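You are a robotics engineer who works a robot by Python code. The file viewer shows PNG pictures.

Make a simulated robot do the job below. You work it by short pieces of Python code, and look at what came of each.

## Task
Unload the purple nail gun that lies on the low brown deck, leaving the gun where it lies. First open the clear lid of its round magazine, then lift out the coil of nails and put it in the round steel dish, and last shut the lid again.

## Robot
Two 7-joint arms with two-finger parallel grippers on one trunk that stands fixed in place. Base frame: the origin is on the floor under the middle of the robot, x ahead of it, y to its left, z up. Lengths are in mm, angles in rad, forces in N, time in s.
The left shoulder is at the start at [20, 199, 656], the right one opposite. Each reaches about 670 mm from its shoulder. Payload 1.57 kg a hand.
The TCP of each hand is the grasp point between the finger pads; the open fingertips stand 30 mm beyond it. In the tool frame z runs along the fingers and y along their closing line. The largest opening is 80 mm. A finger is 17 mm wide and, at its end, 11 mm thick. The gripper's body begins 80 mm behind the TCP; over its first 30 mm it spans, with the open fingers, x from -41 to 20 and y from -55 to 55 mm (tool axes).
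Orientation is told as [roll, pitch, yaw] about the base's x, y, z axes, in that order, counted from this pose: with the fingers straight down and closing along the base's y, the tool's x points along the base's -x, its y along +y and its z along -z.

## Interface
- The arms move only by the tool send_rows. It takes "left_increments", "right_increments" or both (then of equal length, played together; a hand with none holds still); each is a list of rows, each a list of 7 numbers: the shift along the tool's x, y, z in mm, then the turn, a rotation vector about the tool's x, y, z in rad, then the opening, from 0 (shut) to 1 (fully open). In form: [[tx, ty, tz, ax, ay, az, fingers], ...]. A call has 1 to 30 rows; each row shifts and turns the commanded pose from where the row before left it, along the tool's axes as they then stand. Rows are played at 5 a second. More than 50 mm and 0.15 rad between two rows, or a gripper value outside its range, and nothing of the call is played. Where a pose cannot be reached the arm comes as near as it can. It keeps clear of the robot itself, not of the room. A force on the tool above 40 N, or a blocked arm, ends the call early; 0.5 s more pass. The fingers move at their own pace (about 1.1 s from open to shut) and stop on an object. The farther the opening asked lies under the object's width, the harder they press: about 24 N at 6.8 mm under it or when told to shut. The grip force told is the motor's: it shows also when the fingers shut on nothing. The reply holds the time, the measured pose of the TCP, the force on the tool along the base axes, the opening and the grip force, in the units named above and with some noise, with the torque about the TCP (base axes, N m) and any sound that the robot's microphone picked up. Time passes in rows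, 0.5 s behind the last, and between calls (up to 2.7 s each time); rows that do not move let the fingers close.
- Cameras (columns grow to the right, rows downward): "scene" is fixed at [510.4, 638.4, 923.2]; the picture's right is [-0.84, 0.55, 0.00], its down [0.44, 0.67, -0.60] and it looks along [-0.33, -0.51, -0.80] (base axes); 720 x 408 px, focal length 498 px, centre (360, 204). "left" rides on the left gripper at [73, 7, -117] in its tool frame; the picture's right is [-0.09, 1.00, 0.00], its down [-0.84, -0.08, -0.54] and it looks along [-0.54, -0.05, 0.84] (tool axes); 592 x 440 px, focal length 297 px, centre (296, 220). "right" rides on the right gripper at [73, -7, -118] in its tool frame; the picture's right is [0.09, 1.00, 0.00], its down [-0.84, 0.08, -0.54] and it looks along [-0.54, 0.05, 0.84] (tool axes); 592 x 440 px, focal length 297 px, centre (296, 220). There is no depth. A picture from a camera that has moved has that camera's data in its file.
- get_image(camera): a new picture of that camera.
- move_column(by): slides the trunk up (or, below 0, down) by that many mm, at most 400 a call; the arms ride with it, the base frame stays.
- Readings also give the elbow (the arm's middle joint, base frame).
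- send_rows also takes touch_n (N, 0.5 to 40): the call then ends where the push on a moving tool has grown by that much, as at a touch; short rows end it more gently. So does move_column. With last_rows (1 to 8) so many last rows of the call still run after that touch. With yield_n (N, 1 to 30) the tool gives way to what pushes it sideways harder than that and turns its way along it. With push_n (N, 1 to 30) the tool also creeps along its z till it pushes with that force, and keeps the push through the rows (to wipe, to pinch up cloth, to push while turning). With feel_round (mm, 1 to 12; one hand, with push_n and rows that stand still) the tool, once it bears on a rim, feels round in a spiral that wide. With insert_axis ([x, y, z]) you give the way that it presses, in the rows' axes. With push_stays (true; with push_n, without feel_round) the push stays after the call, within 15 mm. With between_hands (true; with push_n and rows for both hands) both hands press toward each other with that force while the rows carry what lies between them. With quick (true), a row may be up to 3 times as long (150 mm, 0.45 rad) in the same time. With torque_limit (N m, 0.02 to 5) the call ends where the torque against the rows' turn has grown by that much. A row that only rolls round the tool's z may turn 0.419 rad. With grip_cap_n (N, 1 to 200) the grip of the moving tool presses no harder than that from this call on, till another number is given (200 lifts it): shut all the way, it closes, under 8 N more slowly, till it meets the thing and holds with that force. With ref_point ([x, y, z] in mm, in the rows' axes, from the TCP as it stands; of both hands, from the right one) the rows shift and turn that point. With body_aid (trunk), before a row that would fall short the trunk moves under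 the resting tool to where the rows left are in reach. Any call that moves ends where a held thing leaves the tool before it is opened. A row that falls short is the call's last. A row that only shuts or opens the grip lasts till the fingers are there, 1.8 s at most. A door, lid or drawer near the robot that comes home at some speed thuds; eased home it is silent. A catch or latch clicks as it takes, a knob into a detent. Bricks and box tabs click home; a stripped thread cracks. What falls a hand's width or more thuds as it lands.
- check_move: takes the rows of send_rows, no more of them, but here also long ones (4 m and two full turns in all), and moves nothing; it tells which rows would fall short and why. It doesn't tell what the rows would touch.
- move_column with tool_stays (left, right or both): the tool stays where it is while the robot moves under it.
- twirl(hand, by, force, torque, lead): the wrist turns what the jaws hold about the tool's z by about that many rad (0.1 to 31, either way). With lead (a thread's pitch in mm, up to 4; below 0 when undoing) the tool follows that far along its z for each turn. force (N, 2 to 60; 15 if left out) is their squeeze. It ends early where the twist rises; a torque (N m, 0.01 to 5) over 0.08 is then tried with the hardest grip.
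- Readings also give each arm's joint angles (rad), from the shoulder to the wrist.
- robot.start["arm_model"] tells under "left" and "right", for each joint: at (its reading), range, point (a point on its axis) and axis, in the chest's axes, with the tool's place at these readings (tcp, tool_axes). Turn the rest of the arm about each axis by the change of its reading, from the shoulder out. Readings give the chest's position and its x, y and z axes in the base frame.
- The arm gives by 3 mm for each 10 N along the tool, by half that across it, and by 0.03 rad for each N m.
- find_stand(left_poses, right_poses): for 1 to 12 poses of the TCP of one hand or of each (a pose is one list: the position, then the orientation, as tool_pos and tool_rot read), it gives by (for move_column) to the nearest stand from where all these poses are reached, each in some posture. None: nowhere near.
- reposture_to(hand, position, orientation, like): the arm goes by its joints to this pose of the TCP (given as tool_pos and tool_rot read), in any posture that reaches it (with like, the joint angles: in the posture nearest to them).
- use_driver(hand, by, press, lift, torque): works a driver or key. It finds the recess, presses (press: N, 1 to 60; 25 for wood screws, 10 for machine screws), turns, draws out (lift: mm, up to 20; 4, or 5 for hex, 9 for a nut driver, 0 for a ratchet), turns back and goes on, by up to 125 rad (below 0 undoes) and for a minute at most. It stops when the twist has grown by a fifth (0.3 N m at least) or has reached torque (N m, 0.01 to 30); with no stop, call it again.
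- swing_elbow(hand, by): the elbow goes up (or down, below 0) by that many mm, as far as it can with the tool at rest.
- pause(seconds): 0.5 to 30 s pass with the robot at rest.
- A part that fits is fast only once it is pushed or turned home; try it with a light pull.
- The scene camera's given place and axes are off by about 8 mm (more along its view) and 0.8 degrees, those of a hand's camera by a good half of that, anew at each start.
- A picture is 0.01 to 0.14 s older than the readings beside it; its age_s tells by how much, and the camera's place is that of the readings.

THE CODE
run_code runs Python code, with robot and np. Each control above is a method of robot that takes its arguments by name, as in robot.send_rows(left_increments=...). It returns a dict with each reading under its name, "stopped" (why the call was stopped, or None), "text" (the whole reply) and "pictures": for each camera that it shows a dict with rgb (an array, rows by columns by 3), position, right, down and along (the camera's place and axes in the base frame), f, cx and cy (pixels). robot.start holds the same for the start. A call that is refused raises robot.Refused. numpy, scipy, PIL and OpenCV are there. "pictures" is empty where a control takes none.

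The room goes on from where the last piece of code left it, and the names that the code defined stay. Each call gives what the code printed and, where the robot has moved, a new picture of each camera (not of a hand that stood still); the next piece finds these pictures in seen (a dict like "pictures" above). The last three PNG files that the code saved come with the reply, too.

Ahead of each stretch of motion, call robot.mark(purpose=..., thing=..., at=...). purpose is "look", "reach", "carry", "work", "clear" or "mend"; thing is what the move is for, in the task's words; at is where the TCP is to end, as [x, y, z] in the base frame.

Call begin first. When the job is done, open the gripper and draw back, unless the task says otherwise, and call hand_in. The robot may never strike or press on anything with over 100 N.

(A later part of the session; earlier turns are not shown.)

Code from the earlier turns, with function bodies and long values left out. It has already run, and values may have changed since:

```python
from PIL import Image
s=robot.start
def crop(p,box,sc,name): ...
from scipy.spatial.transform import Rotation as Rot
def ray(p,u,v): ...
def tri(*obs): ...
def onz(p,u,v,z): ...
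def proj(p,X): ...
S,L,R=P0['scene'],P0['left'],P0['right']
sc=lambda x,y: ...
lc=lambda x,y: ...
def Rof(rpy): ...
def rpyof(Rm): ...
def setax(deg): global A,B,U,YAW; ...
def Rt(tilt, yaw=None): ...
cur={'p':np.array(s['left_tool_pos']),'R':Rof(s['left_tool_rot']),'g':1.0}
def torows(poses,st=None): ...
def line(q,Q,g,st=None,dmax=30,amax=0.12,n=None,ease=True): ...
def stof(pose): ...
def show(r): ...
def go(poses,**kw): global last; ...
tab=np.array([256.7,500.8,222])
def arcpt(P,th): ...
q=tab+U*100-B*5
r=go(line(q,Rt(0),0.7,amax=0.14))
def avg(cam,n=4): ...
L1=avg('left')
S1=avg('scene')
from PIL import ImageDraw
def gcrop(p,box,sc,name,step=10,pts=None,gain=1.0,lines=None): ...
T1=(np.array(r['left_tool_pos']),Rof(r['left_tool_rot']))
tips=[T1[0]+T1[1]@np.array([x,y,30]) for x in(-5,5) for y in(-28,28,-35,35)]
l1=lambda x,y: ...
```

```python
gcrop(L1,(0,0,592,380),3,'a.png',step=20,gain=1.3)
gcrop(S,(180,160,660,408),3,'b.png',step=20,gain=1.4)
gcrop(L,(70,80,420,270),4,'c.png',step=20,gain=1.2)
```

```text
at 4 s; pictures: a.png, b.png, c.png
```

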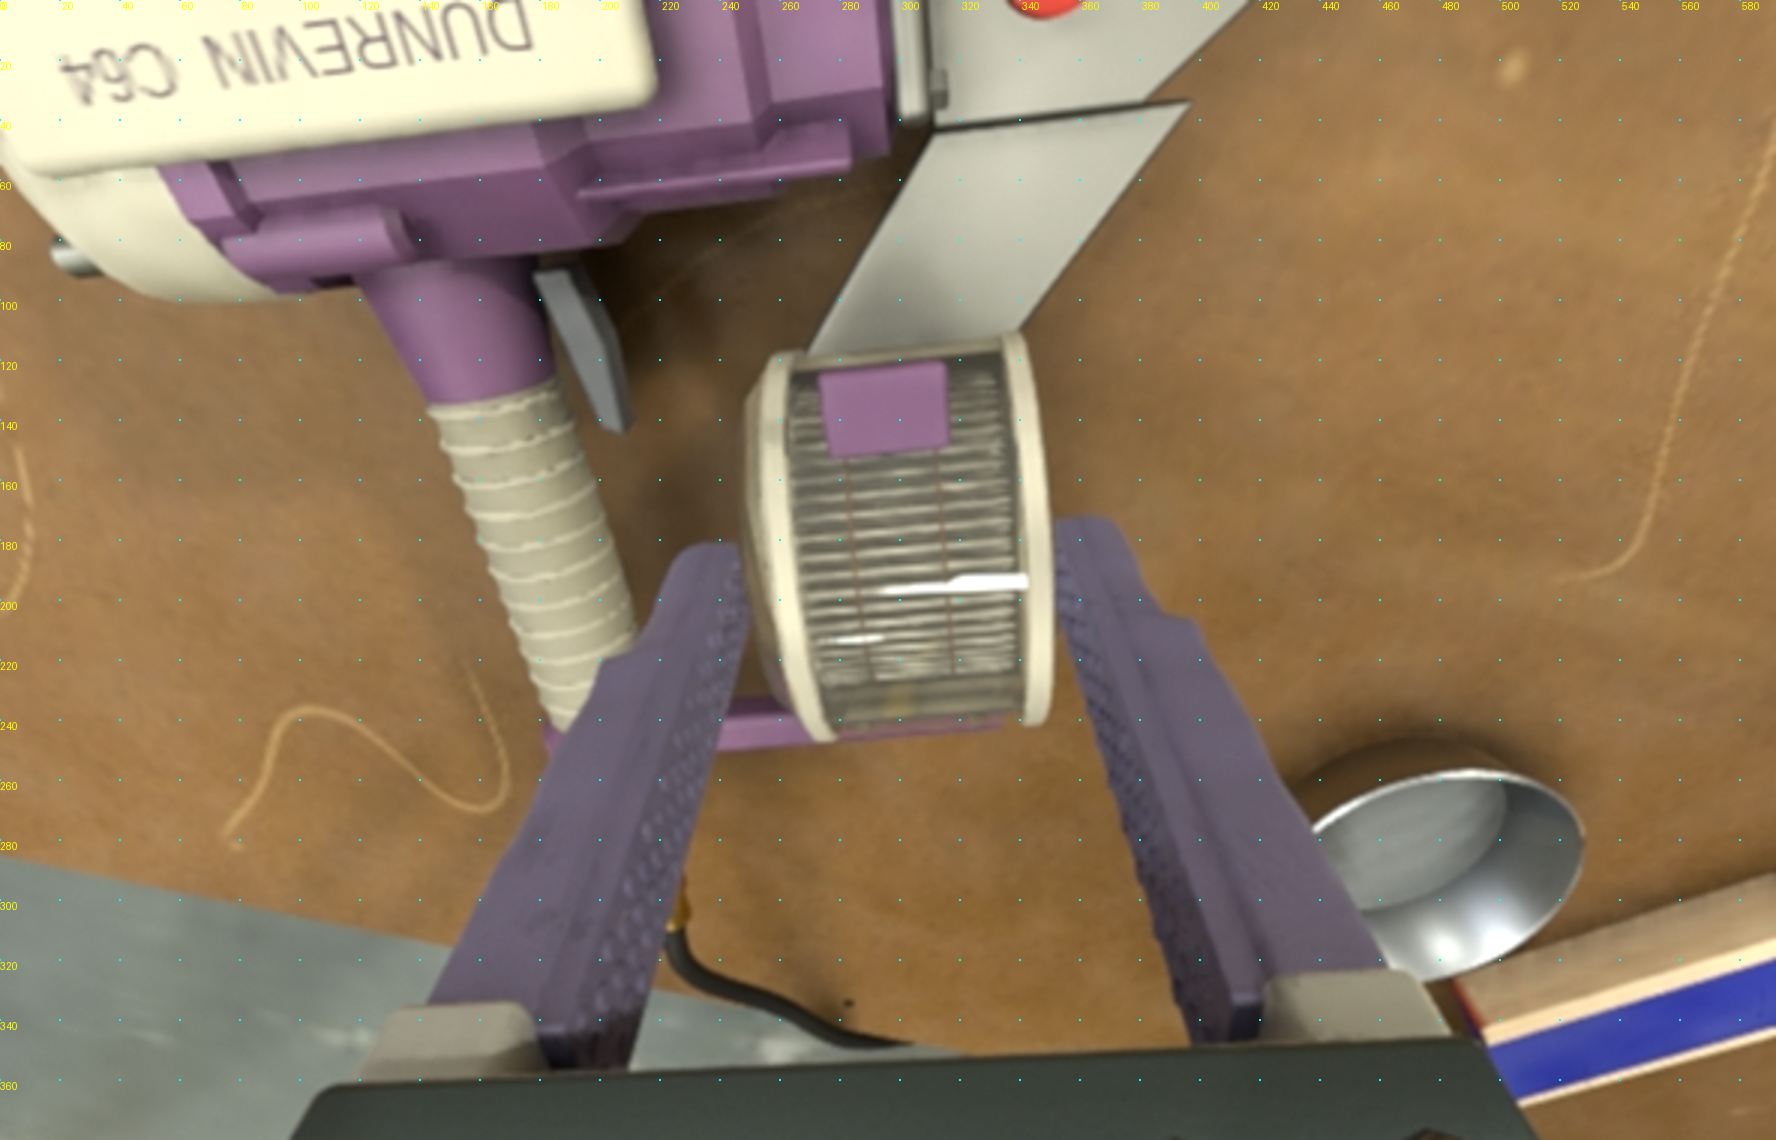

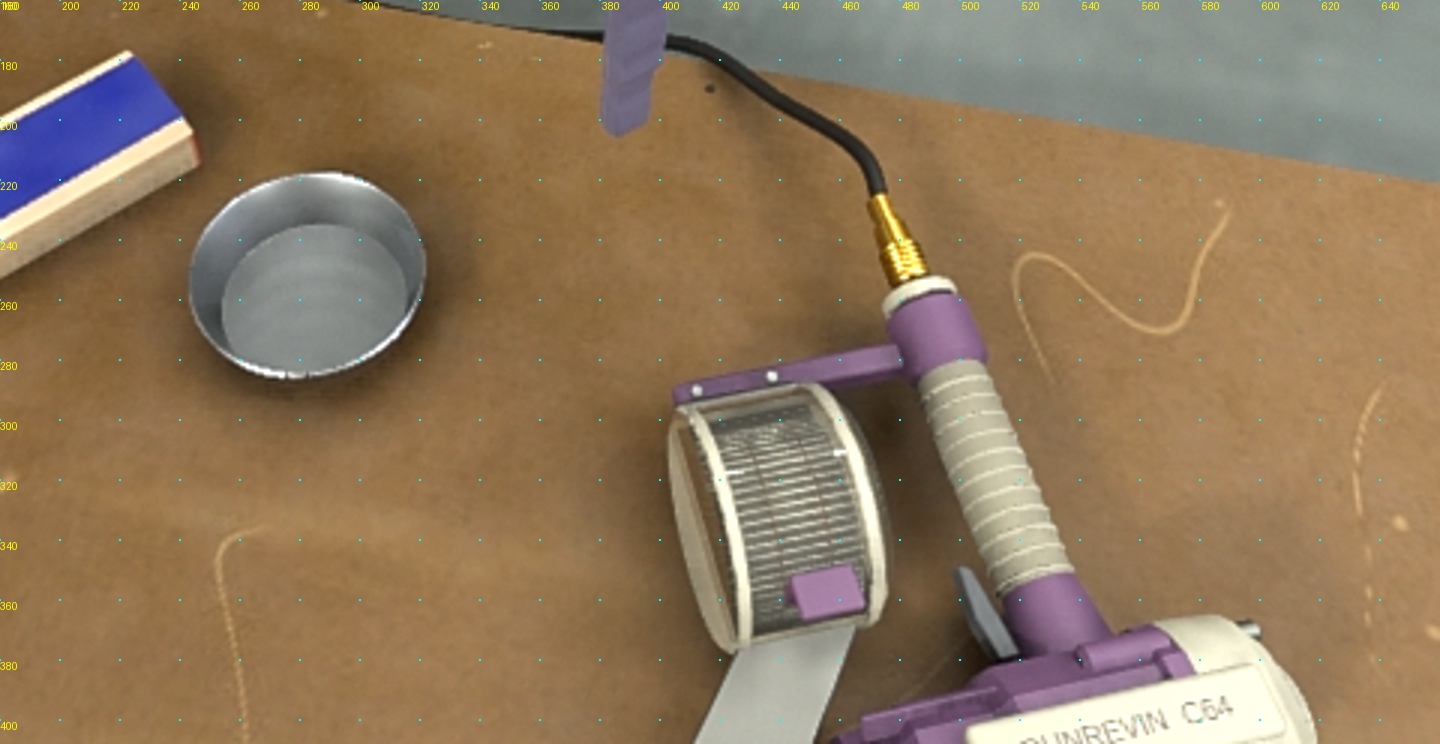

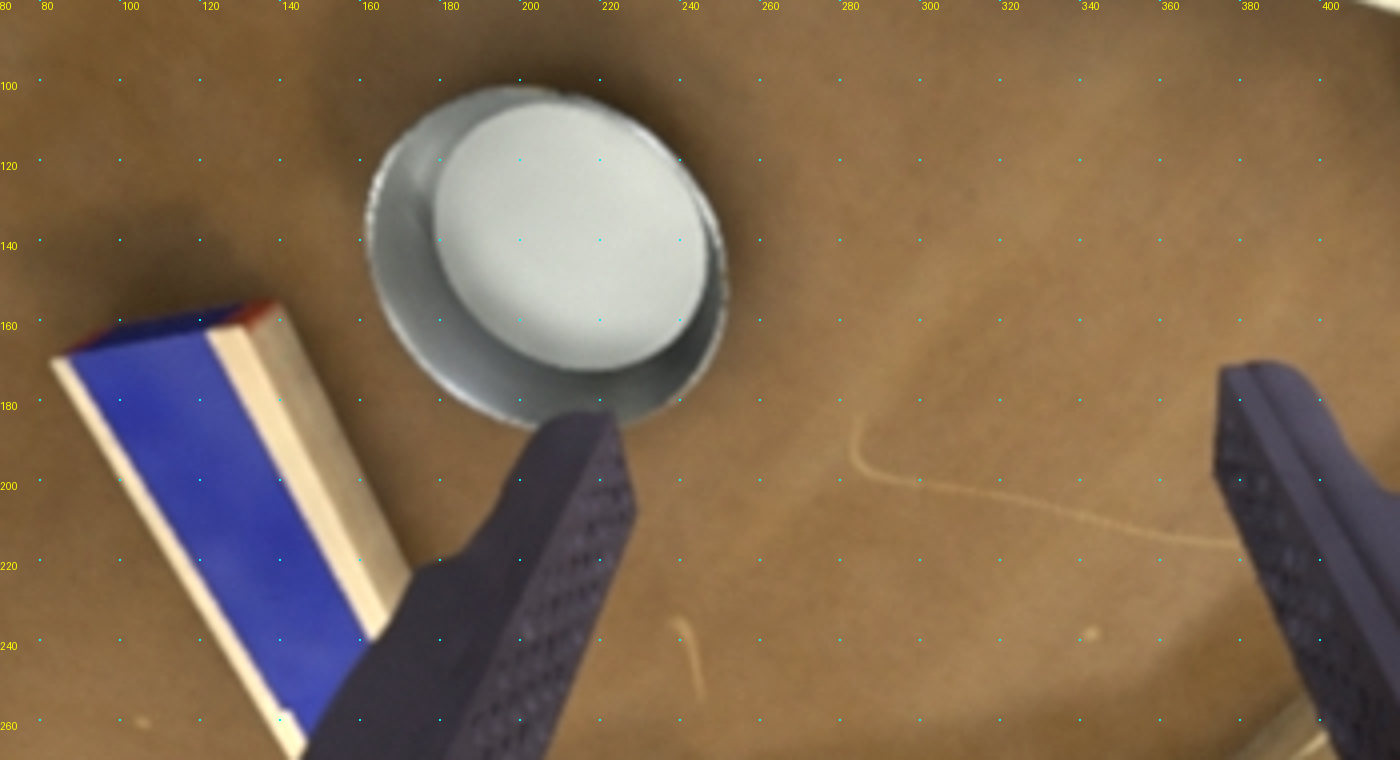

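```python
from scipy.optimize import least_squares
T0=(np.array(s['left_tool_pos']),Rof(s['left_tool_rot']));TR=(np.array(s['right_tool_pos']),Rof(s['right_tool_rot']))
CAM={'S':(S,0),'L0':(L,1),'L1':(L1,1),'R':(R,2)}
def corr(p,e):
    M=np.array([p['right'],p['down'],p['along']],float).T
    M2=M@Rot.from_rotvec(e[3:]).as_matrix();q=dict(p)
    q.update(position=np.array(p['position'])+M@e[:3],right=M2[:,0],down=M2[:,1],along=M2[:,2]);return q
PTS={'d1':(.6,{'L1':(283,334.3),'S':(416.8,189.7)}),'d2':(.6,{'L1':(78.7,282),'S':(586.3,227.8)}),'d3':(.6,{'L1':(504.3,22.7),'L0':(342.8,238.5)}),
'd4':(2,{'L1':(544,186),'L0':(285.5,197),'S':(255.5,340.5),'R':(418.5,179)}),'d5':(1.5,{'L1':(164,269.5),'S':(522,245.7)}),'d6':(1.5,{'L1':(102,236.5),'S':(568,270.3)}),
'b1':(1.2,{'L1':(494.3,342.7),'L0':(130.7,161.5),'S':(243.8,202.5),'R':(288,111.5)}),'b2':(1.2,{'L0':(82.7,170),'S':(222.8,177),'R':(231.5,111.5)}),
'f1':(.8,{'L1':(397.5,34),'L0':(442.2,127)}),'f2':(.8,{'L1':(311.2,44.6),'L0':(469.2,78.5)}),
's1':(.7,{'S':(412.4,290.1),'L0':(330.4,31.7),'R':(569,12.3),'L1':(325.3,239.6)}),'s2':(.7,{'S':(437.4,285.3),'L1':(287.4,241.9)}),
't1':(1,{'L1':(315.5,123),'L0':(458.3,70.5),'S':(448.5,365.5)}),'t2':(1,{'L1':(273,127),'L0':(474.8,41),'S':(468.5,361.8)}),
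't3':(1,{'L1':(316.6,148.6),'L0':(443.6,64.4),'S':(443.7,352.2)}),'t4':(1,{'L1':(277,152.8),'L0':(458.6,34.4),'S':(463.5,348.2)})}
KN=[('L1',T1,(1,-28.1),(246,181),1),('L1',T1,(1,28.1),(352,173.5),1),('L0',T0,(1,-40),(223,183),1),('L0',T0,(1,40),(375,172),1),('L0',T0,(-1,-40),(229,208),1.5),('L0',T0,(-1,40),(373.5,198),1.5),
('S',T1,(1,28.1),(441.5,342.5),1.5),('S',T1,(1,-28.1),(484.8,335),1),('S',T1,(-1,-28.1),(480.5,323.5),1),('R',TR,(1,-40),(224,169.5),1.5),('R',TR,(1,40),(370.5,182),1.5)]
def BA():
    global E,C,XP,zd
    names=list(PTS)
    x0=np.r_[np.zeros(18),108,7.5,np.concatenate([tri(*[(CAM[c][0],*uv) for c,uv in PTS[n][1].items()])[0] for n in names])]
    def f(x):
        e=x[:18].reshape(3,6);cs={k:corr(p,e[i]) for k,(p,i) in CAM.items()};X=x[20:].reshape(-1,3)
        res=[e[0]/np.r_[6,6,10,[.01]*3],e[1]/np.r_[[3.5]*3,[.006]*3],e[2]/np.r_[[3.5]*3,[.006]*3]]
        for n,P in zip(names,X):
            sg,ob=PTS[n]
            for c,uv in ob.items(): res.append((proj(cs[c],P)-uv)/sg)
            if n[0]=='d': res.append([(P[2]-x[18])/.3])
        for c,T,(sx,y),uv,sg in KN: res.append((proj(cs[c],T[0]+T[1]@np.array([sx*x[19],y,30]))-uv)/sg)
        return np.concatenate(res)
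    o=least_squares(f,x0,x_scale='jac',loss='soft_l1');x=o.x
    E=x[:18].reshape(3,6);C={k:corr(p,E[i]) for k,(p,i) in CAM.items()};XP=dict(zip(names,x[20:].reshape(-1,3)));zd=x[18]
    print(np.round(E,3),x[18:20],'rms',np.sqrt(np.mean(o.fun**2)),np.abs(o.fun).max())
    for n in names: print(n,np.round(XP[n],1),np.round([XP[n]@A,XP[n]@B],1))
np.set_printoptions(suppress=True)
BA()
```

```text
[[ 1.788 -0.797  9.951 -0.009 -0.    -0.003]
 [-1.008 -1.306  0.764  0.001 -0.003 -0.004]
 [-0.371  0.478 -3.309  0.008  0.003  0.001]] [99.32988813  7.48075542] rms 11.20422424193132 100.21773925692553
d1 [ 53.9 158.6  99.3] [ -9.4 167.3]
d2 [-169.3  418.2   99.3] [-313.6  324.3]
d3 [463.9 473.5  99.3] [252.7 612.8]
d4 [484.2 273.2  99.4] [346.6 434.7]
d5 [-32.6 378.4  99.3] [-172.   338.6]
d6 [-67.8 465.6  99.3] [-237.3  406.3]
b1 [377.7  26.  136.7] [340.5 165.6]
b2 [385.3 -59.8 136.1] [379.7  88.9]
f1 [354.9 521.1 166. ] [133.8 616.1]
f2 [292.6 545.2 167.3] [ 67.1 615.1]
s1 [223.1 362.1 160.2] [ 71.2 419.3]
s2 [181.3 377.1 157.5] [ 26.9 417.6]
t1 [273.5 503.7 220.6] [ 64.9 569.5]
t2 [245.3 515.3 221.2] [ 34.4 569.7]
t3 [266.  485.9 219.7] [ 64.6 550.2]
t4 [237.9 496.8 219.9] [ 34.5 549.8]
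at 4 s; pictures: none, as the robot has not moved
```

```python
def resid():
    for n,(sg,ob) in PTS.items(): print(n,{c:np.round(proj(C[c],XP[n])-uv,1).tolist() for c,uv in ob.items()})
    for c,T,(sx,y),uv,sg in KN: print(c,sx,y,np.round(proj(C[c],T[0]+T[1]@np.array([sx*7.5,y,30]))-uv,1))
resid()
```

```text
d1 {'L1': [-0.0, -0.2], 'S': [-0.1, -0.2]}
d2 {'L1': [0.1, 0.1], 'S': [0.1, 0.2]}
d3 {'L1': [0.6, 0.3], 'L0': [48.1, -60.1]}
d4 {'L1': [-3.1, -1.3], 'L0': [-0.8, -0.6], 'S': [-1.9, 2.2], 'R': [-2.0, -0.0]}
d5 {'L1': [-0.4, -0.1], 'S': [-0.6, -0.1]}
d6 {'L1': [0.3, 0.1], 'S': [0.5, 0.1]}
b1 {'L1': [-0.1, 0.0], 'L0': [-1.0, 0.7], 'S': [0.7, 1.2], 'R': [0.1, 0.0]}
b2 {'L0': [0.1, 0.5], 'S': [0.2, 0.1], 'R': [-0.1, -0.3]}
f1 {'L1': [0.1, -0.0], 'L0': [0.0, -0.2]}
f2 {'L1': [-0.1, 0.0], 'L0': [-0.0, 0.1]}
s1 {'S': [-0.2, 0.1], 'L0': [-0.3, 0.1], 'R': [0.2, -0.1], 'L1': [-0.1, -0.1]}
s2 {'S': [-0.2, 0.2], 'L1': [-0.1, 0.1]}
t1 {'L1': [-0.3, -0.2], 'L0': [0.2, 0.1], 'S': [-1.2, -0.6]}
t2 {'L1': [-0.4, -0.4], 'L0': [-0.1, 0.3], 'S': [-0.3, -1.0]}
t3 {'L1': [-0.4, -0.1], 'L0': [-0.0, 0.4], 'S': [-0.3, -0.3]}
t4 {'L1': [-0.6, -0.2], 'L0': [-0.2, 0.8], 'S': [0.0, -0.6]}
L1 1 -28.1 [-4.2 -0.9]
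L1 1 28.1 [-4. -2.]
L0 1 -40 [3.8 1.5]
L0 1 40 [1.6 0.6]
L0 -1 -40 [3.5 0.5]
L0 -1 40 [ 1.6 -0.2]
S 1 28.1 [2.3 0.3]
S 1 -28.1 [ 0.4 -0. ]
S -1 -28.1 [0.9 0.8]
R 1 -40 [0.1 0.2]
R 1 40 [-0.3  0. ]
at 4 s; pictures: none, as the robot has not moved
```

```python
g=[robot.get_image(camera='left') for _ in range(6)]
print(g[0]['text'],g[0].keys())
for x in g: print(x['pictures']['left']['position'],x['pictures']['left']['right'],x['pictures']['left']['along'])
print(seen['left']['position'],seen['left']['right'], r['pictures'].keys())
for p,T in((L,T0),(L1,T1),(R,TR)):
    print(np.round(T[1].T@(np.array(p['position'])-T[0]),1),np.round(T[1].T@np.array(p['right']),4),np.round(T[1].T@np.array(p['along']),4))
```

```text
taken dict_keys(['stopped', 'text', 'taken', 'pictures'])
[288.7 559.9 437.3] [ 0.8885 -0.4588  0.0029] [-0.2488 -0.4872 -0.8371]
[288.7 559.9 437.3] [ 0.8885 -0.4588  0.0029] [-0.2488 -0.4872 -0.8371]
[288.7 559.9 437.3] [ 0.8885 -0.4588  0.0029] [-0.2488 -0.4872 -0.8371]
[288.7 559.9 437.3] [ 0.8885 -0.4588  0.0029] [-0.2488 -0.4872 -0.8371]
[288.7 559.9 437.3] [ 0.8885 -0.4588  0.0029] [-0.2488 -0.4872 -0.8371]
[288.7 559.9 437.3] [ 0.8885 -0.4588  0.0029] [-0.2488 -0.4872 -0.8371]
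[288.7 559.9 437.3] [ 0.8885 -0.4588  0.0029] dict_keys([])
[  73.3    5.4 -116.6] [-0.0911  0.9959  0.002 ] [-0.5371 -0.0508  0.842 ]
[  71.6    8.1 -115.6] [-0.0903  0.9959 -0.0015] [-0.5408 -0.0478  0.8398]
[  72.2   -7.6 -116.6] [ 0.0922  0.9957 -0.0027] [-0.5404  0.0522  0.8398]
at 4 s; pictures: none, as the robot has not moved
```

```python
PTS.pop('d3')
LT=dict(position=[72.6,6.8,-116.7],right=[-0.0907,0.9959,0],along=[-0.539,-0.0491,0.8409],f=297.2,cx=296,cy=220);LT['down']=np.cross(LT['along'],LT['right'])
CAM['LT']=(LT,1);TI=(np.zeros(3),np.eye(3))
KN=[(('LT',TI)+k[2:]) if k[0] in('L0','L1') else k for k in KN]
def BA():
    global E,C,XP,zd
    names=list(PTS);nc=len(CAM)
    x0=np.r_[np.zeros(18),100,7.5,np.zeros(6*nc),np.concatenate([tri(*[(CAM[c][0],*uv) for c,uv in PTS[n][1].items()])[0] for n in names])]
    def cams(x):
        e=x[:18].reshape(3,6);w=x[20:20+6*nc].reshape(nc,6)
        return {k:corr(p,e[i]+w[j]) for j,(k,(p,i)) in enumerate(CAM.items())}
    def f(x):
        e=x[:18].reshape(3,6);cs=cams(x);X=x[20+6*nc:].reshape(-1,3)
        res=[e[0]/np.r_[6,6,10,[.01]*3],e[1]/np.r_[[3.5]*3,[.006]*3],e[2]/np.r_[[3.5]*3,[.006]*3],(x[20:20+6*nc].reshape(nc,6)/np.r_[[.7]*3,[.0015]*3]).ravel()]
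        for n,P in zip(names,X):
            sg,ob=PTS[n]
            for c,uv in ob.items(): res.append((proj(cs[c],P)-uv)/sg)
            if n[0]=='d': res.append([(P[2]-x[18])/.3])
        for c,T,(sx,y),uv,sg in KN: res.append((proj(cs[c],T[0]+T[1]@np.array([sx*x[19],y,30]))-uv)/sg)
        return np.concatenate(res)
    o=least_squares(f,x0,x_scale='jac',loss='soft_l1');x=o.x
    E=x[:18].reshape(3,6);C=cams(x);XP=dict(zip(names,x[20+6*nc:].reshape(-1,3)));zd=x[18]
    print(np.round(E,3),x[18:20],'rms',np.sqrt(np.mean(o.fun**2)),np.abs(o.fun).max())
    for n in names: print(n,np.round(XP[n],1),np.round([XP[n]@A,XP[n]@B],1))
BA()
def W(a,b,z): return A*a+B*b+U*z
def circ(a,b,z,r,t0=0,t1=180): return [W(a,b+r*np.cos(t),z+r*np.sin(t)) for t in np.radians(np.linspace(t0,t1,40))]
def over(cam,box,sc,name,curves,**k): gcrop(cam,box,sc,name,lines=[[proj(cam,P) for P in c] for c in curves],**k)
cv=[circ(88,494,168,65),circ(14,494,168,65),[W(14,427,170),W(82,427,170)]]
over(C['L1'],(230,100,370,260),6,'a.png',cv);over(C['L0'],(310,0,490,100),6,'b.png',cv);over(C['S'],(390,275,500,395),8,'c.png',cv)
```

```text
[[ 2.823 -1.304 10.062 -0.011 -0.001 -0.003]
 [-1.764 -2.423  1.342 -0.    -0.002 -0.008]
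 [-0.257 -0.354 -2.989  0.005  0.002 -0.002]] [102.59572713   7.86095298] rms 0.35307377311742805 1.4491573270383924
d1 [ 56.8 162.1 102.6] [ -8.1 171.5]
d2 [-165.3  419.   102.6] [-310.2  326.5]
d4 [483.5 275.1 102.6] [345.2 436.2]
d5 [-29.6 379.9 102.6] [-169.8  341.2]
d6 [-64.7 466.4 102.6] [-234.7  408.2]
b1 [378.9  25.6 135.1] [341.7 165.7]
b2 [386.6 -60.1 135.3] [381.   89.1]
f1 [354.7 522.  161.9] [133.4 616.8]
f2 [291.8 546.1 163. ] [ 66.  615.6]
s1 [222.8 361.7 158. ] [ 71.  418.8]
s2 [180.6 376.9 155.4] [ 26.3 417.1]
t1 [272.7 504.  217.3] [ 64.  569.5]
t2 [244.3 515.6 217.8] [ 33.3 569.6]
t3 [265.3 486.  216.4] [ 63.9 550. ]
t4 [236.9 496.9 216.5] [ 33.5 549.4]
at 4 s; pictures: a.png, b.png, c.png
```

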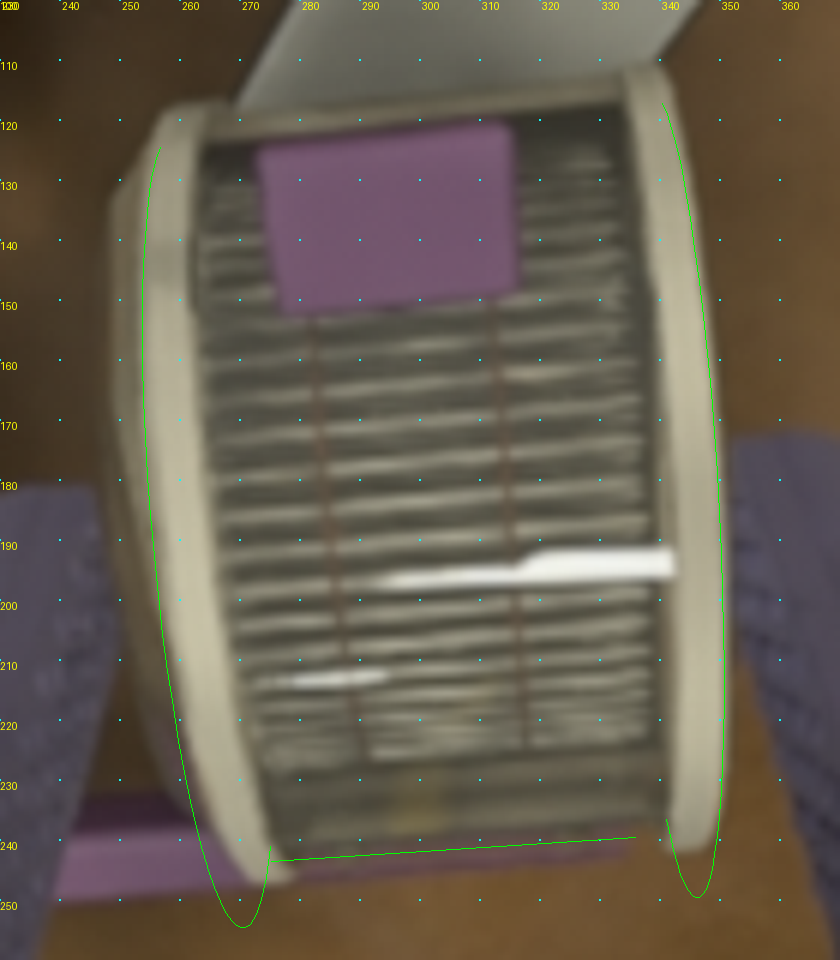

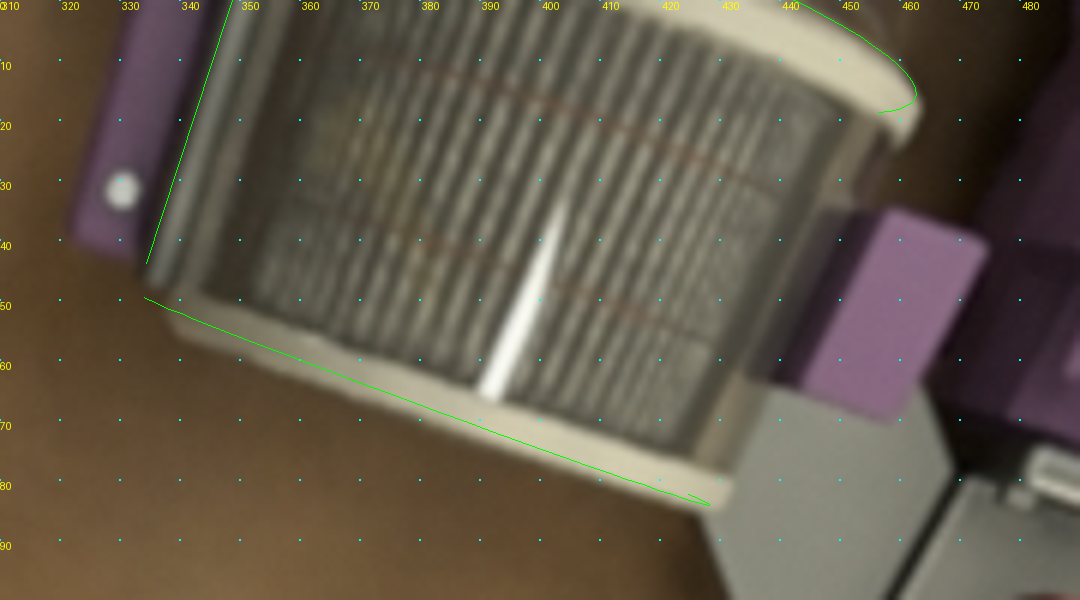

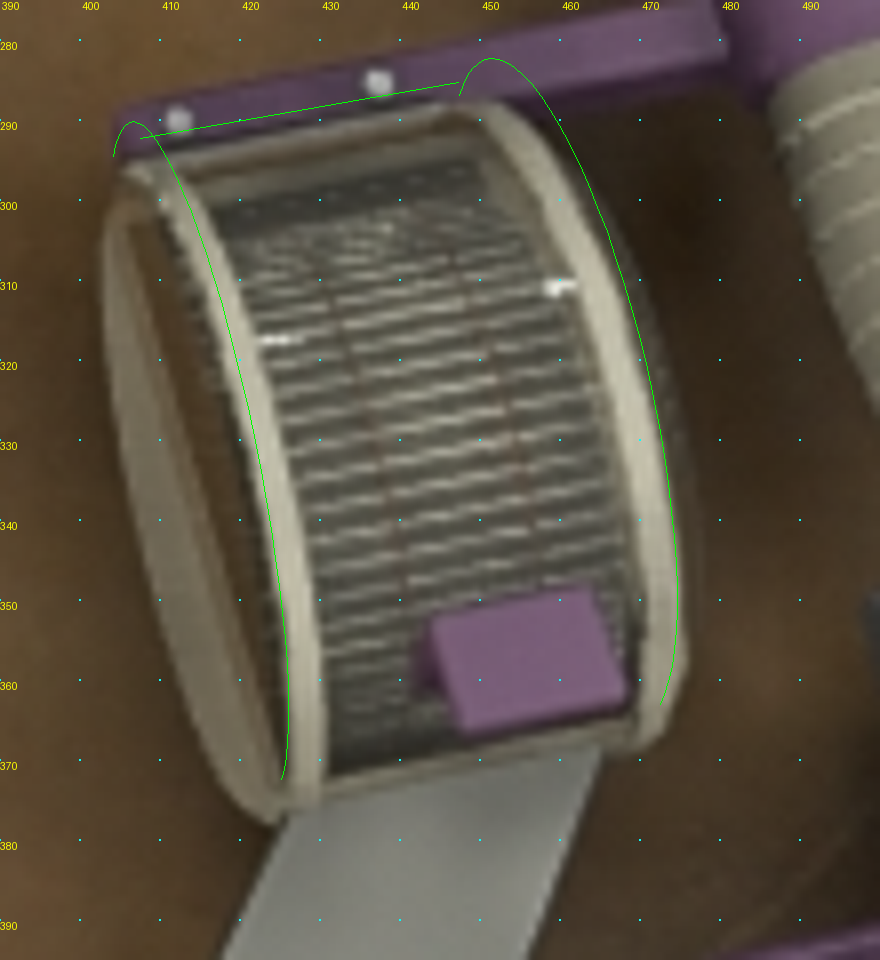

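```python
rimP={'L1':[(341.3,112),(344.3,128),(347.5,150),(349.8,175),(351,200),(350.8,225),(348,241)],'L0':[(339.5,56),(360,63),(390,72.5),(410,78.8),(428,84.8)],'S':[(409,300),(415,313),(420.5,331),(425,352),(426,370)]}
rimM={'L1':[(257.5,118),(254,135),(253.3,155),(255,180),(259,210),(265,233),(272,246.5)],'L0':[(440,.5),(455,9.5),(463,17.5)],'S':[(453,288.5),(459,297),(465.5,313.5),(470.5,330),(474.5,346),(475.5,358),(472.5,367)]}
hin={'L0':[(336,47),(350,1)],'S':[(406,296.5),(448,288.7)],'R':[(569,30),(591,4)]}
def dcurve(cam,cv,uv):
    P=np.array([proj(cam,x) for x in cv]);a,b=P[:-1],P[1:];out=[]
    for q in np.array(uv,float):
        t=np.clip(((q-a)*(b-a)).sum(1)/((b-a)**2).sum(1),0,1);d=q-(a+(b-a)*t[:,None]);n=np.linalg.norm(d,axis=1);i=n.argmin()
        e=b[i]-a[i];out.append(n[i]*np.sign(e[0]*d[i][1]-e[1]*d[i][0]))
    return out
def fd(x):
    setax(x[0]);res=[]
    for c,uv in rimP.items(): res+=dcurve(C[c],circ(x[1],x[3],x[4],x[5],-2,182),uv)
    for c,uv in rimM.items(): res+=dcurve(C[c],circ(x[2],x[3],x[4],x[5],-2,182),uv)
    for c,uv in hin.items(): res+=dcurve(C[c],[W(-20,x[6],x[7]),W(120,x[6],x[7])],uv)
    return res
o=least_squares(fd,[-22,88,14,497,163,63,431,163]);print(np.round(o.x,1),np.round(o.fun,1));D=o.x;setax(D[0])
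for n in('t1','t2','t3','t4','f1','f2','s1','s2'): print(n,np.round([XP[n]@A,XP[n]@B,XP[n][2]],1))
cv=[circ(D[1],*D[3:6]),circ(D[2],*D[3:6]),[W(D[2],*D[6:]),W(D[1],*D[6:])]]
over(C['L1'],(230,100,370,260),6,'a.png',cv);over(C['R'],(532,0,592,80),10,'b.png',cv);over(C['S'],(390,275,500,395),8,'c.png',cv)
dr={'S':[(243.3,253),(288,217.5),(322,248),(277,286),(255,229),(311,225.5),(310,273),(253,277)],'L0':[(161.5,136),(198,101.5),(252.3,153),(235,114),(175,173),(170,113)],'L1':[(490,257),(528,281),(478,326),(440,275.5)],'R':[(331.5,112),(385,59),(426.5,102),(372,157)]}
db={'L0':[(178.5,134),(208,105.5),(247,144),(218,172.5)],'S':[(254,263),(287,235),(315.5,257)],'R':[(337,108),(378,66.5),(409,99),(367,141)]}
def fdish(x,obs): return np.concatenate([dcurve(C[c],[np.array([x[0]+x[3]*np.cos(t),x[1]+x[3]*np.sin(t),x[2]]) for t in np.linspace(0,2*np.pi,60)],uv) for c,uv in obs.items()])
for ob in(dr,db):
    o=least_squares(fdish,[364,160,130,65],args=(ob,));print(np.round(o.x,1),np.round(o.fun,1))
```

```text
[-20.6 102.   27.1 497.  160.5  65.1 429.  164.2] [-0.5  0.1  0.   0.1  0.3  0.5 -0.5 -1.  -0.3  0.5  0.7 -0.2 -0.4 -0.1
  0.   0.3 -0.4 -1.  -0.3  0.6  0.8  1.   0.3 -0.2  0.8 -0.5  0.6 -0.5
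 -0.9 -1.5 -1.1  0.2  0.7 -0.3  0.3  0.5  0.  -0.6 -0.1 -0.4]
t1 [ 78.1 567.7 217.3]
t2 [ 47.3 568.6 217.8]
t3 [ 77.4 548.3 216.4]
t4 [ 47.  548.4 216.5]
f1 [148.5 613.4 161.9]
f2 [ 81.2 613.8 163. ]
s1 [ 81.3 417.  158. ]
s2 [ 36.6 416.3 155.4]
[365.6 161.7 139.5  71.9] [-0.7 -0.2  0.   0.8 -0.2  0.1 -0.2  0.4  0.  -0.1  0.5  1.5  1.6  0.7
  0.1 -0.5  0.2 -0.9 -0.5 -0.9 -0.8 -0.5]
[365.8 161.6  99.6  58. ] [ 0.3  0.   0.2  0.6 -0.1 -0.2 -0.2 -0.1 -0.  -0.  -0.6]
at 4 s; pictures: a.png, b.png, c.png
```

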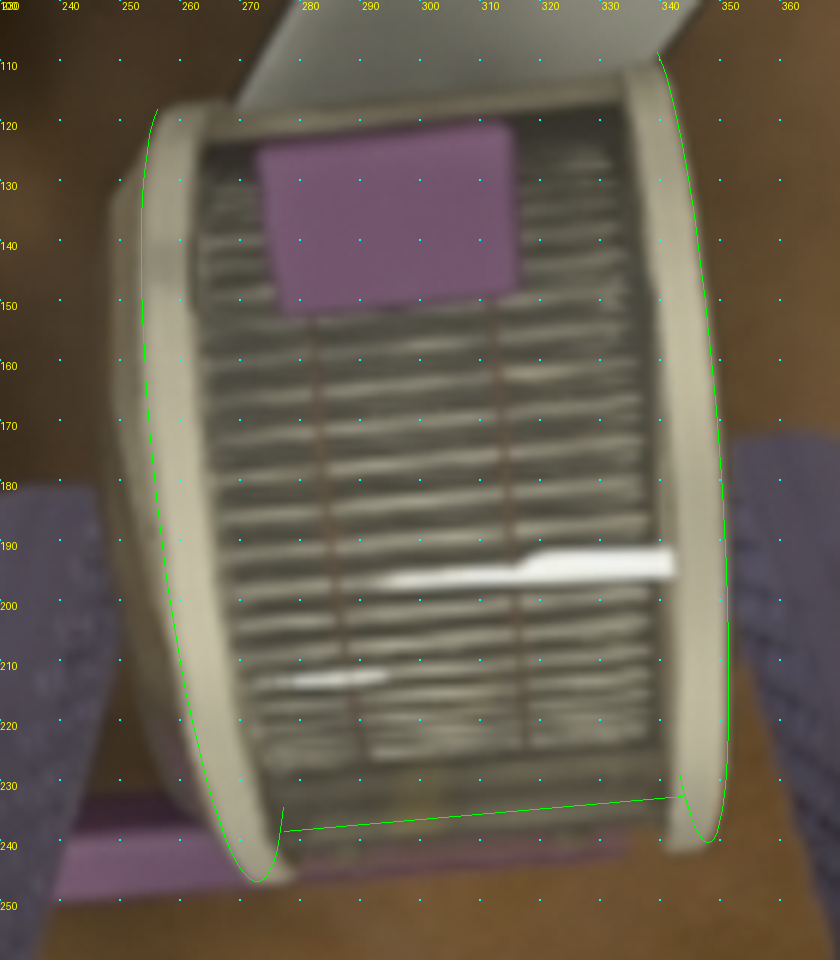

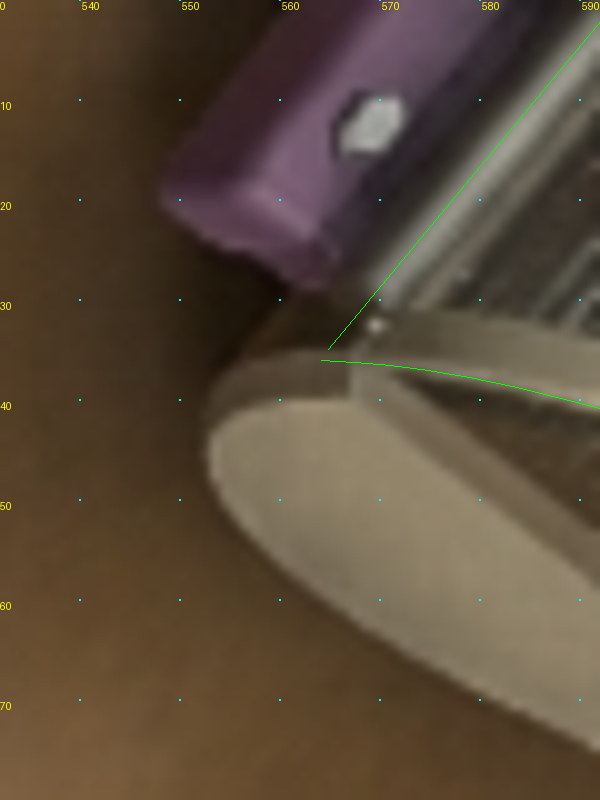

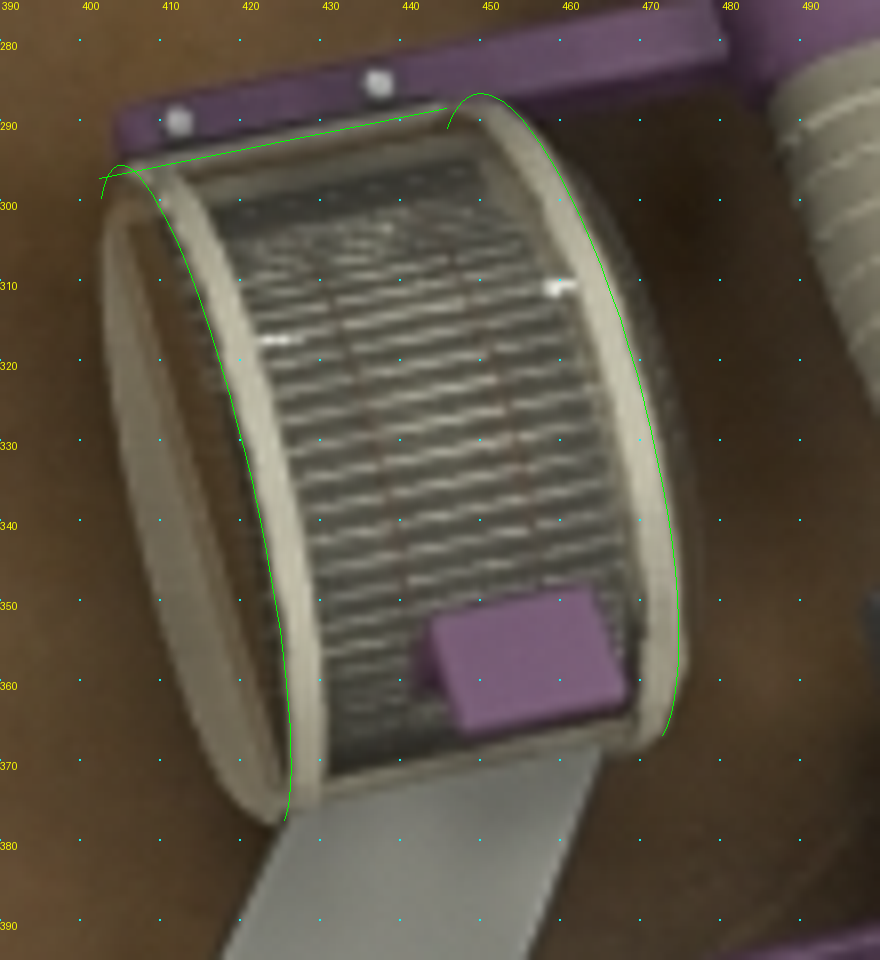

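```python
Hc=W(64.5,429,164);Dc=W(64.5,497,163);tabc=np.mean([XP[n] for n in('t1','t2','t3','t4')],0)
setax(-21.2);print(Hc,Dc,tabc,[(x@A,x@B) for x in(Hc,Dc,tabc)])
q=tabc-B*1+U*25
robot.mark(purpose='reach',thing='tab of the clear magazine lid',at=(q-U*7).tolist())
r=go(line(q,Rt(0),0.55,dmax=16))
L2=avg('left');c2=corr(L2,E[1])
gcrop(c2,(200,110,400,290),5,'a.png',pts=[proj(c2,XP[n]) for n in('t1','t2','t3','t4')])
```

```text
[211.2384652  378.91893701 164.        ] [235.15068708 442.57587413 163.        ] [254.77149354 500.6398486  216.99245296] [(np.float64(59.91625114460374), np.float64(429.6641628630165)), (np.float64(59.19027222614912), np.float64(497.66028741883184)), (np.float64(56.48585728262767), np.float64(558.8900785093251))]
{'stopped': None, 'time_s': 5.9, 'left_tool_pos': [254.0, 500.1, 242.1], 'left_tool_rot': [-0.003, -0.001, -1.94], 'left_contact_force': [0.4, 0.5, 0.3], 'left_ft_torque': [0.0, -0.02, -0.04], 'left_opening': 43.8, 'left_grip_force': 0.0, 'left_joint angles': [0.468, 1.18, -0.911, 0.956, 1.499, -1.047, -2.278], 'left_elbow': [82.3, 412.7, 564.0], "left joints allow a turn about the tool's z of": [0.698, -5.236], 'chest position': [0.5, 0.3, 656.4]}
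["left joints allow a turn about the tool's z of: [0.698, -5.236]"]
aim [254.4 499.7 242. ] [ 0.     0.    -1.941]
at 6 s; pictures: scene, left, a.png
```

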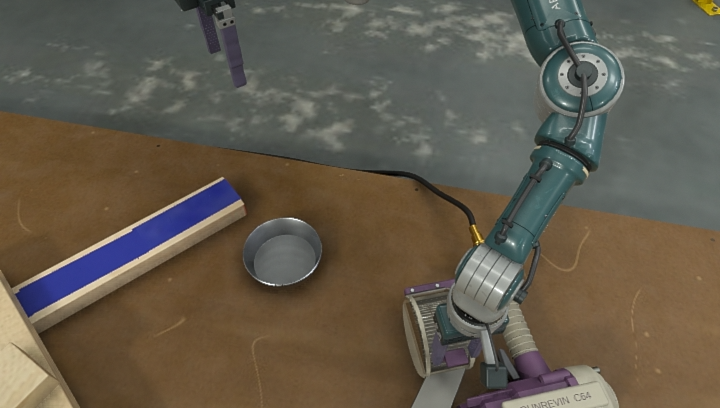

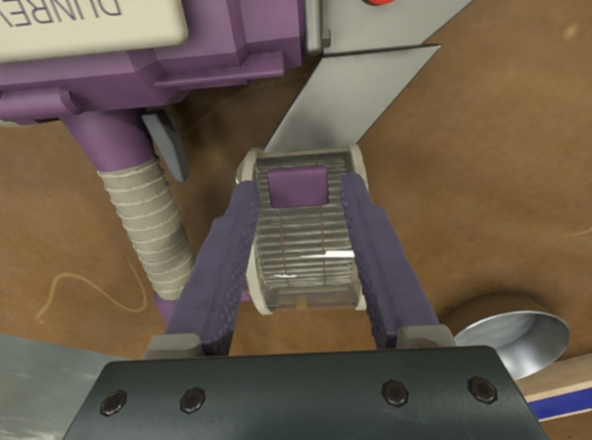

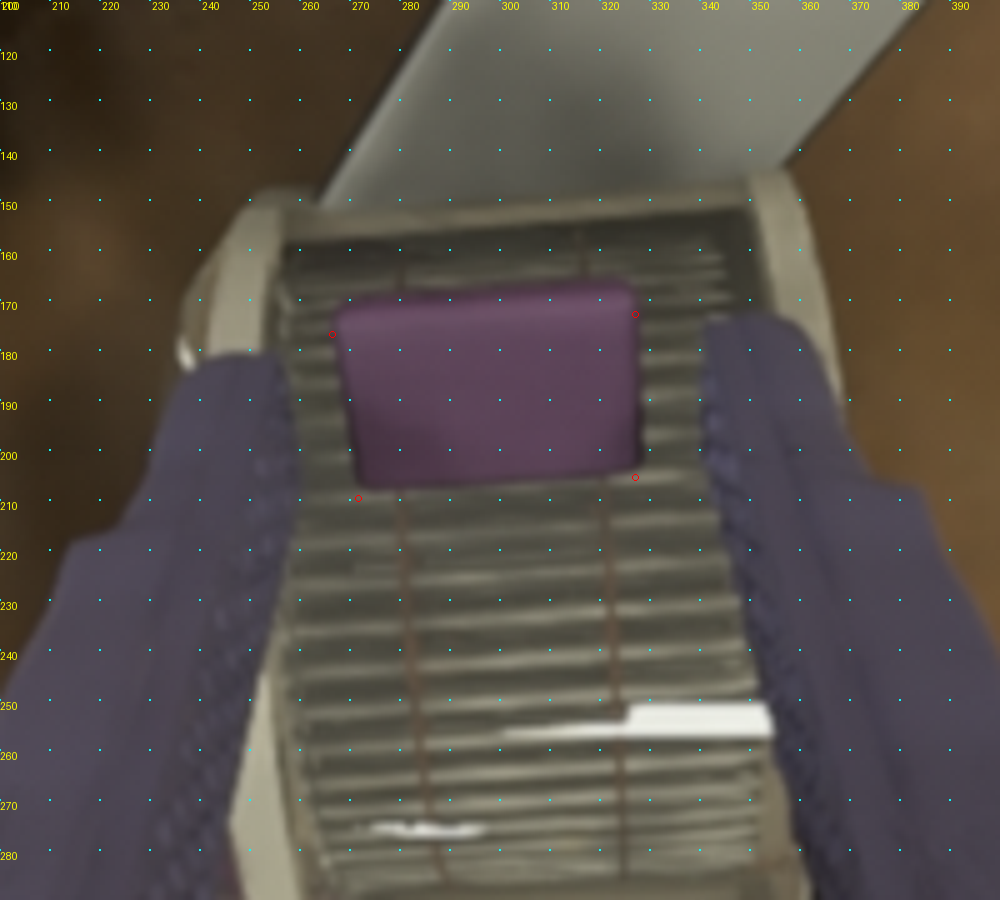

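```python
CAM['L2']=(L2,1)
for n,uv in dict(t1=(327,171.5),t2=(267,175.5),t3=(328,204),t4=(271.7,208),f1=(441.5,45.5),f2=(323,57.5)).items(): PTS[n][1]['L2']=uv
PTS['d3']=(1,{'L1':(504.3,22.7),'L2':(571,31.5)})
BA()
q=cur['p']-U*7.5-B*0.5
robot.mark(purpose='reach',thing='tab of the clear magazine lid',at=q.tolist())
r=go(line(q,Rt(0),0.55,n=2,ease=False),touch_n=4)
if not r['stopped']:
    r=go([(q,Rt(0),0.0)],grip_cap_n=20)
```

```text
[[ 2.606 -1.95   9.612 -0.012 -0.001 -0.003]
 [-1.851 -2.236  1.407  0.    -0.002 -0.008]
 [-0.161 -0.353 -2.966  0.005  0.002 -0.002]] [101.65526467   7.8501626 ] rms 0.34257889188706886 1.474495262017096
d1 [ 56.6 161.8 101.6] [ -5.8 171.3]
d2 [-165.9  419.   101.7] [-306.3  330.7]
d4 [484.  275.  101.7] [351.8 431.4]
d5 [-30.  379.9 101.7] [-165.4  343.3]
d6 [-65.3 466.5 101.7] [-229.5  411.3]
b1 [379.1  25.3 134.4] [344.3 160.7]
b2 [386.8 -60.5 134.7] [382.5  83.5]
f1 [355.  522.2 161. ] [142.1 615.3]
f2 [292.2 546.3 162.4] [ 74.9 615.1]
s1 [222.8 361.7 157.5] [ 76.9 417.8]
s2 [180.6 376.8 154.6] [ 32.1 416.6]
t1 [272.7 504.2 216.9] [ 71.9 568.7]
t2 [244.4 515.8 217.5] [ 41.3 569.2]
t3 [265.5 486.1 216.1] [ 71.7 549.3]
t4 [236.9 497.1 216. ] [ 41.1 549.1]
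d3 [460.6 477.2 101.7] [256.9 611.5]
{'stopped': None, 'time_s': 6.7, 'left_tool_pos': [252.7, 499.1, 234.0], 'left_tool_rot': [-0.003, -0.001, -1.94], 'left_contact_force': [-0.3, -0.3, -0.5], 'left_ft_torque': [-0.03, 0.02, -0.01], 'left_opening': 43.8, 'left_grip_force': 0.1, 'left_joint angles': [0.464, 1.154, -0.913, 0.92, 1.496, -1.031, -2.295], 'left_elbow': [84.5, 412.3, 560.2], "left joints allow a turn about the tool's z of": [0.698, -5.236], 'chest position': [0.5, 0.1, 656.4]}
["left joints allow a turn about the tool's z of: [0.698, -5.236]"]
aim [254.2 499.2 234.5] [ 0.     0.    -1.941]
{'stopped': None, 'time_s': 7.9, 'left_tool_pos': [252.8, 499.1, 234.0], 'left_tool_rot': [-0.003, -0.001, -1.94], 'left_contact_force': [-0.1, 0.5, 0.3], 'left_mean force': [-0.19, 0.08, 0.19], 'left_ft_torque': [-0.08, -0.02, -0.03], 'left_opening': 32.0, 'left_grip_force': 18.8, 'left_joint angles': [0.464, 1.154, -0.911, 0.92, 1.496, -1.031, -2.295], 'left_elbow': [88.6, 409.8, 558.8], "left joints allow a turn about the tool's z of": [0.698, -5.236], 'chest position': [0.5, 0.2, 656.4]}
["left joints allow a turn about the tool's z of: [0.698, -5.236]"]
aim [254.2 499.2 234.5] [ 0.     0.    -1.941]
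at 8 s; pictures: scene, left
```

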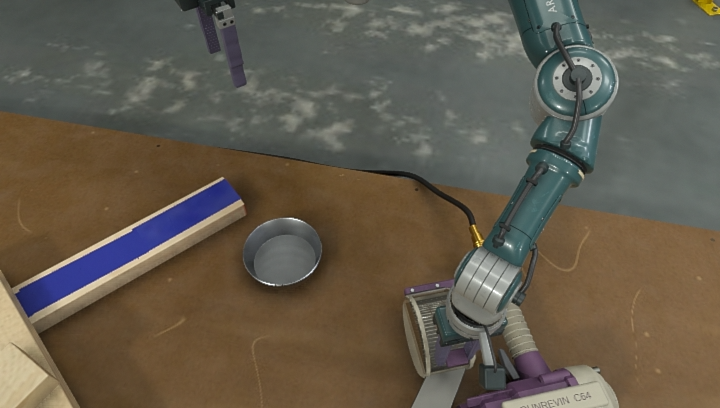

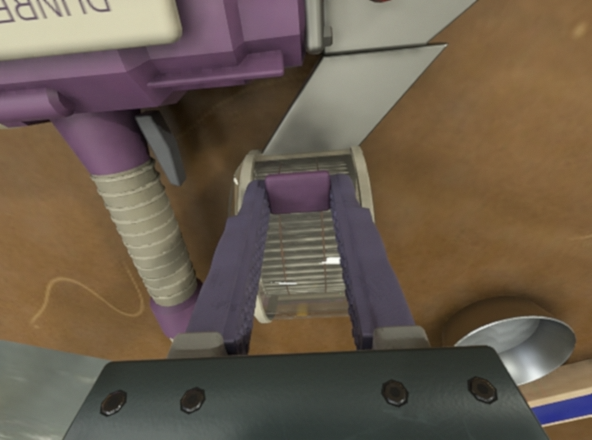

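```python
L3=avg('left')
H=Hc.copy();H[2]=163.5
OFF=23.0
G=cur['p']+cur['R'][:,2]*OFF
def tiltof(th): return th if th<20 else 20+(th-20)*0.6
def lidpose(th,g=0.0):
    Q=Rt(tiltof(th));return (arcpt(G,th)-Q[:,2]*OFF,Q,g)
print(robot.check_move(left_increments=torows([lidpose(t) for t in range(5,131,5)]))['text'])
robot.mark(purpose='work',thing='clear magazine lid (open it)',at=lidpose(100)[0].tolist())
r=go([lidpose(t) for t in (1,2.5,4,6,8,10,12,14,16)],touch_n=15)
```

```text
every row is in reach
{'stopped': None, 'time_s': 10.2, 'left_tool_pos': [243.5, 475.6, 267.0], 'left_tool_rot': [0.0, 0.28, -1.937], 'left_contact_force': [0.2, -1.2, -1.5], 'left_ft_torque': [0.0, 0.01, -0.01], 'left_opening': 32.1, 'left_grip_force': 19.1, 'left_joint angles': [0.312, 1.433, -0.99, 1.623, 1.005, -0.902, -1.503], 'left_elbow': [49.7, 434.6, 608.9], "left joints allow a turn about the tool's z of": [1.396, -4.538], 'chest position': [0.5, 0.0, 656.5]}
["left joints allow a turn about the tool's z of: [1.396, -4.538]"]
aim [245.4 476.4 266.9] [ 0.     0.279 -1.941]
at 10 s; pictures: scene, left
```

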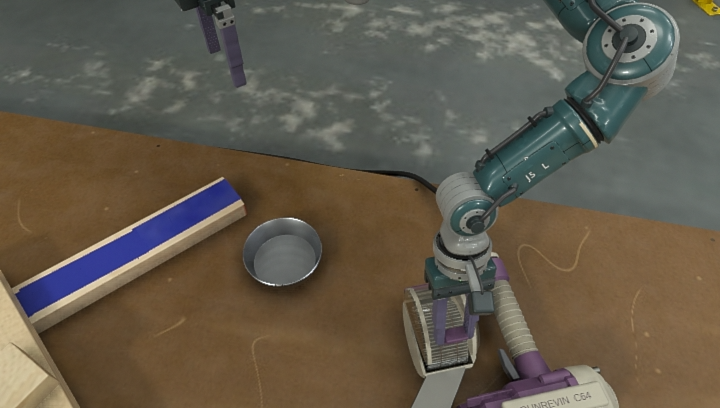

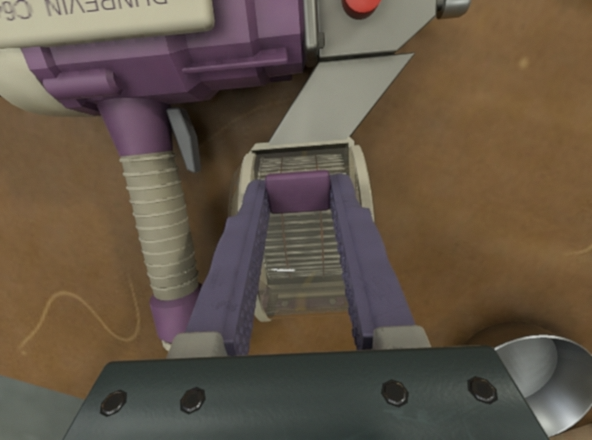

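```python
r=go([lidpose(t) for t in (19,23,28,33,38,43,48,53,58,63,68,73,78,82,85)])
F=np.array(r['left_contact_force']);print(F@A,F@B,F[2],np.array(r['left_ft_torque'])@A)
```

```text
{'stopped': None, 'time_s': 13.9, 'left_tool_pos': [187.2, 327.7, 305.7], 'left_tool_rot': [-0.001, 1.035, -1.938], 'left_contact_force': [3.1, 0.5, -6.5], 'left_ft_torque': [0.01, 0.03, 0.0], 'left_opening': 32.1, 'left_grip_force': 19.3, 'left_joint angles': [-0.29, 0.634, -0.737, 2.15, -0.71, -1.977, -1.216], 'left_elbow': [-20.2, 326.6, 454.6], "left joints allow a turn about the tool's z of": [1.745, -4.538], 'chest position': [1.1, -0.2, 654.6]}
["left joints allow a turn about the tool's z of: [1.745, -4.538]"]
aim [187.6 327.6 306.8] [ 0.     1.03  -1.941]
2.7093914987270415 1.5871980678622424 -6.5 -0.0015254990903076472
at 14 s; pictures: scene, left
```

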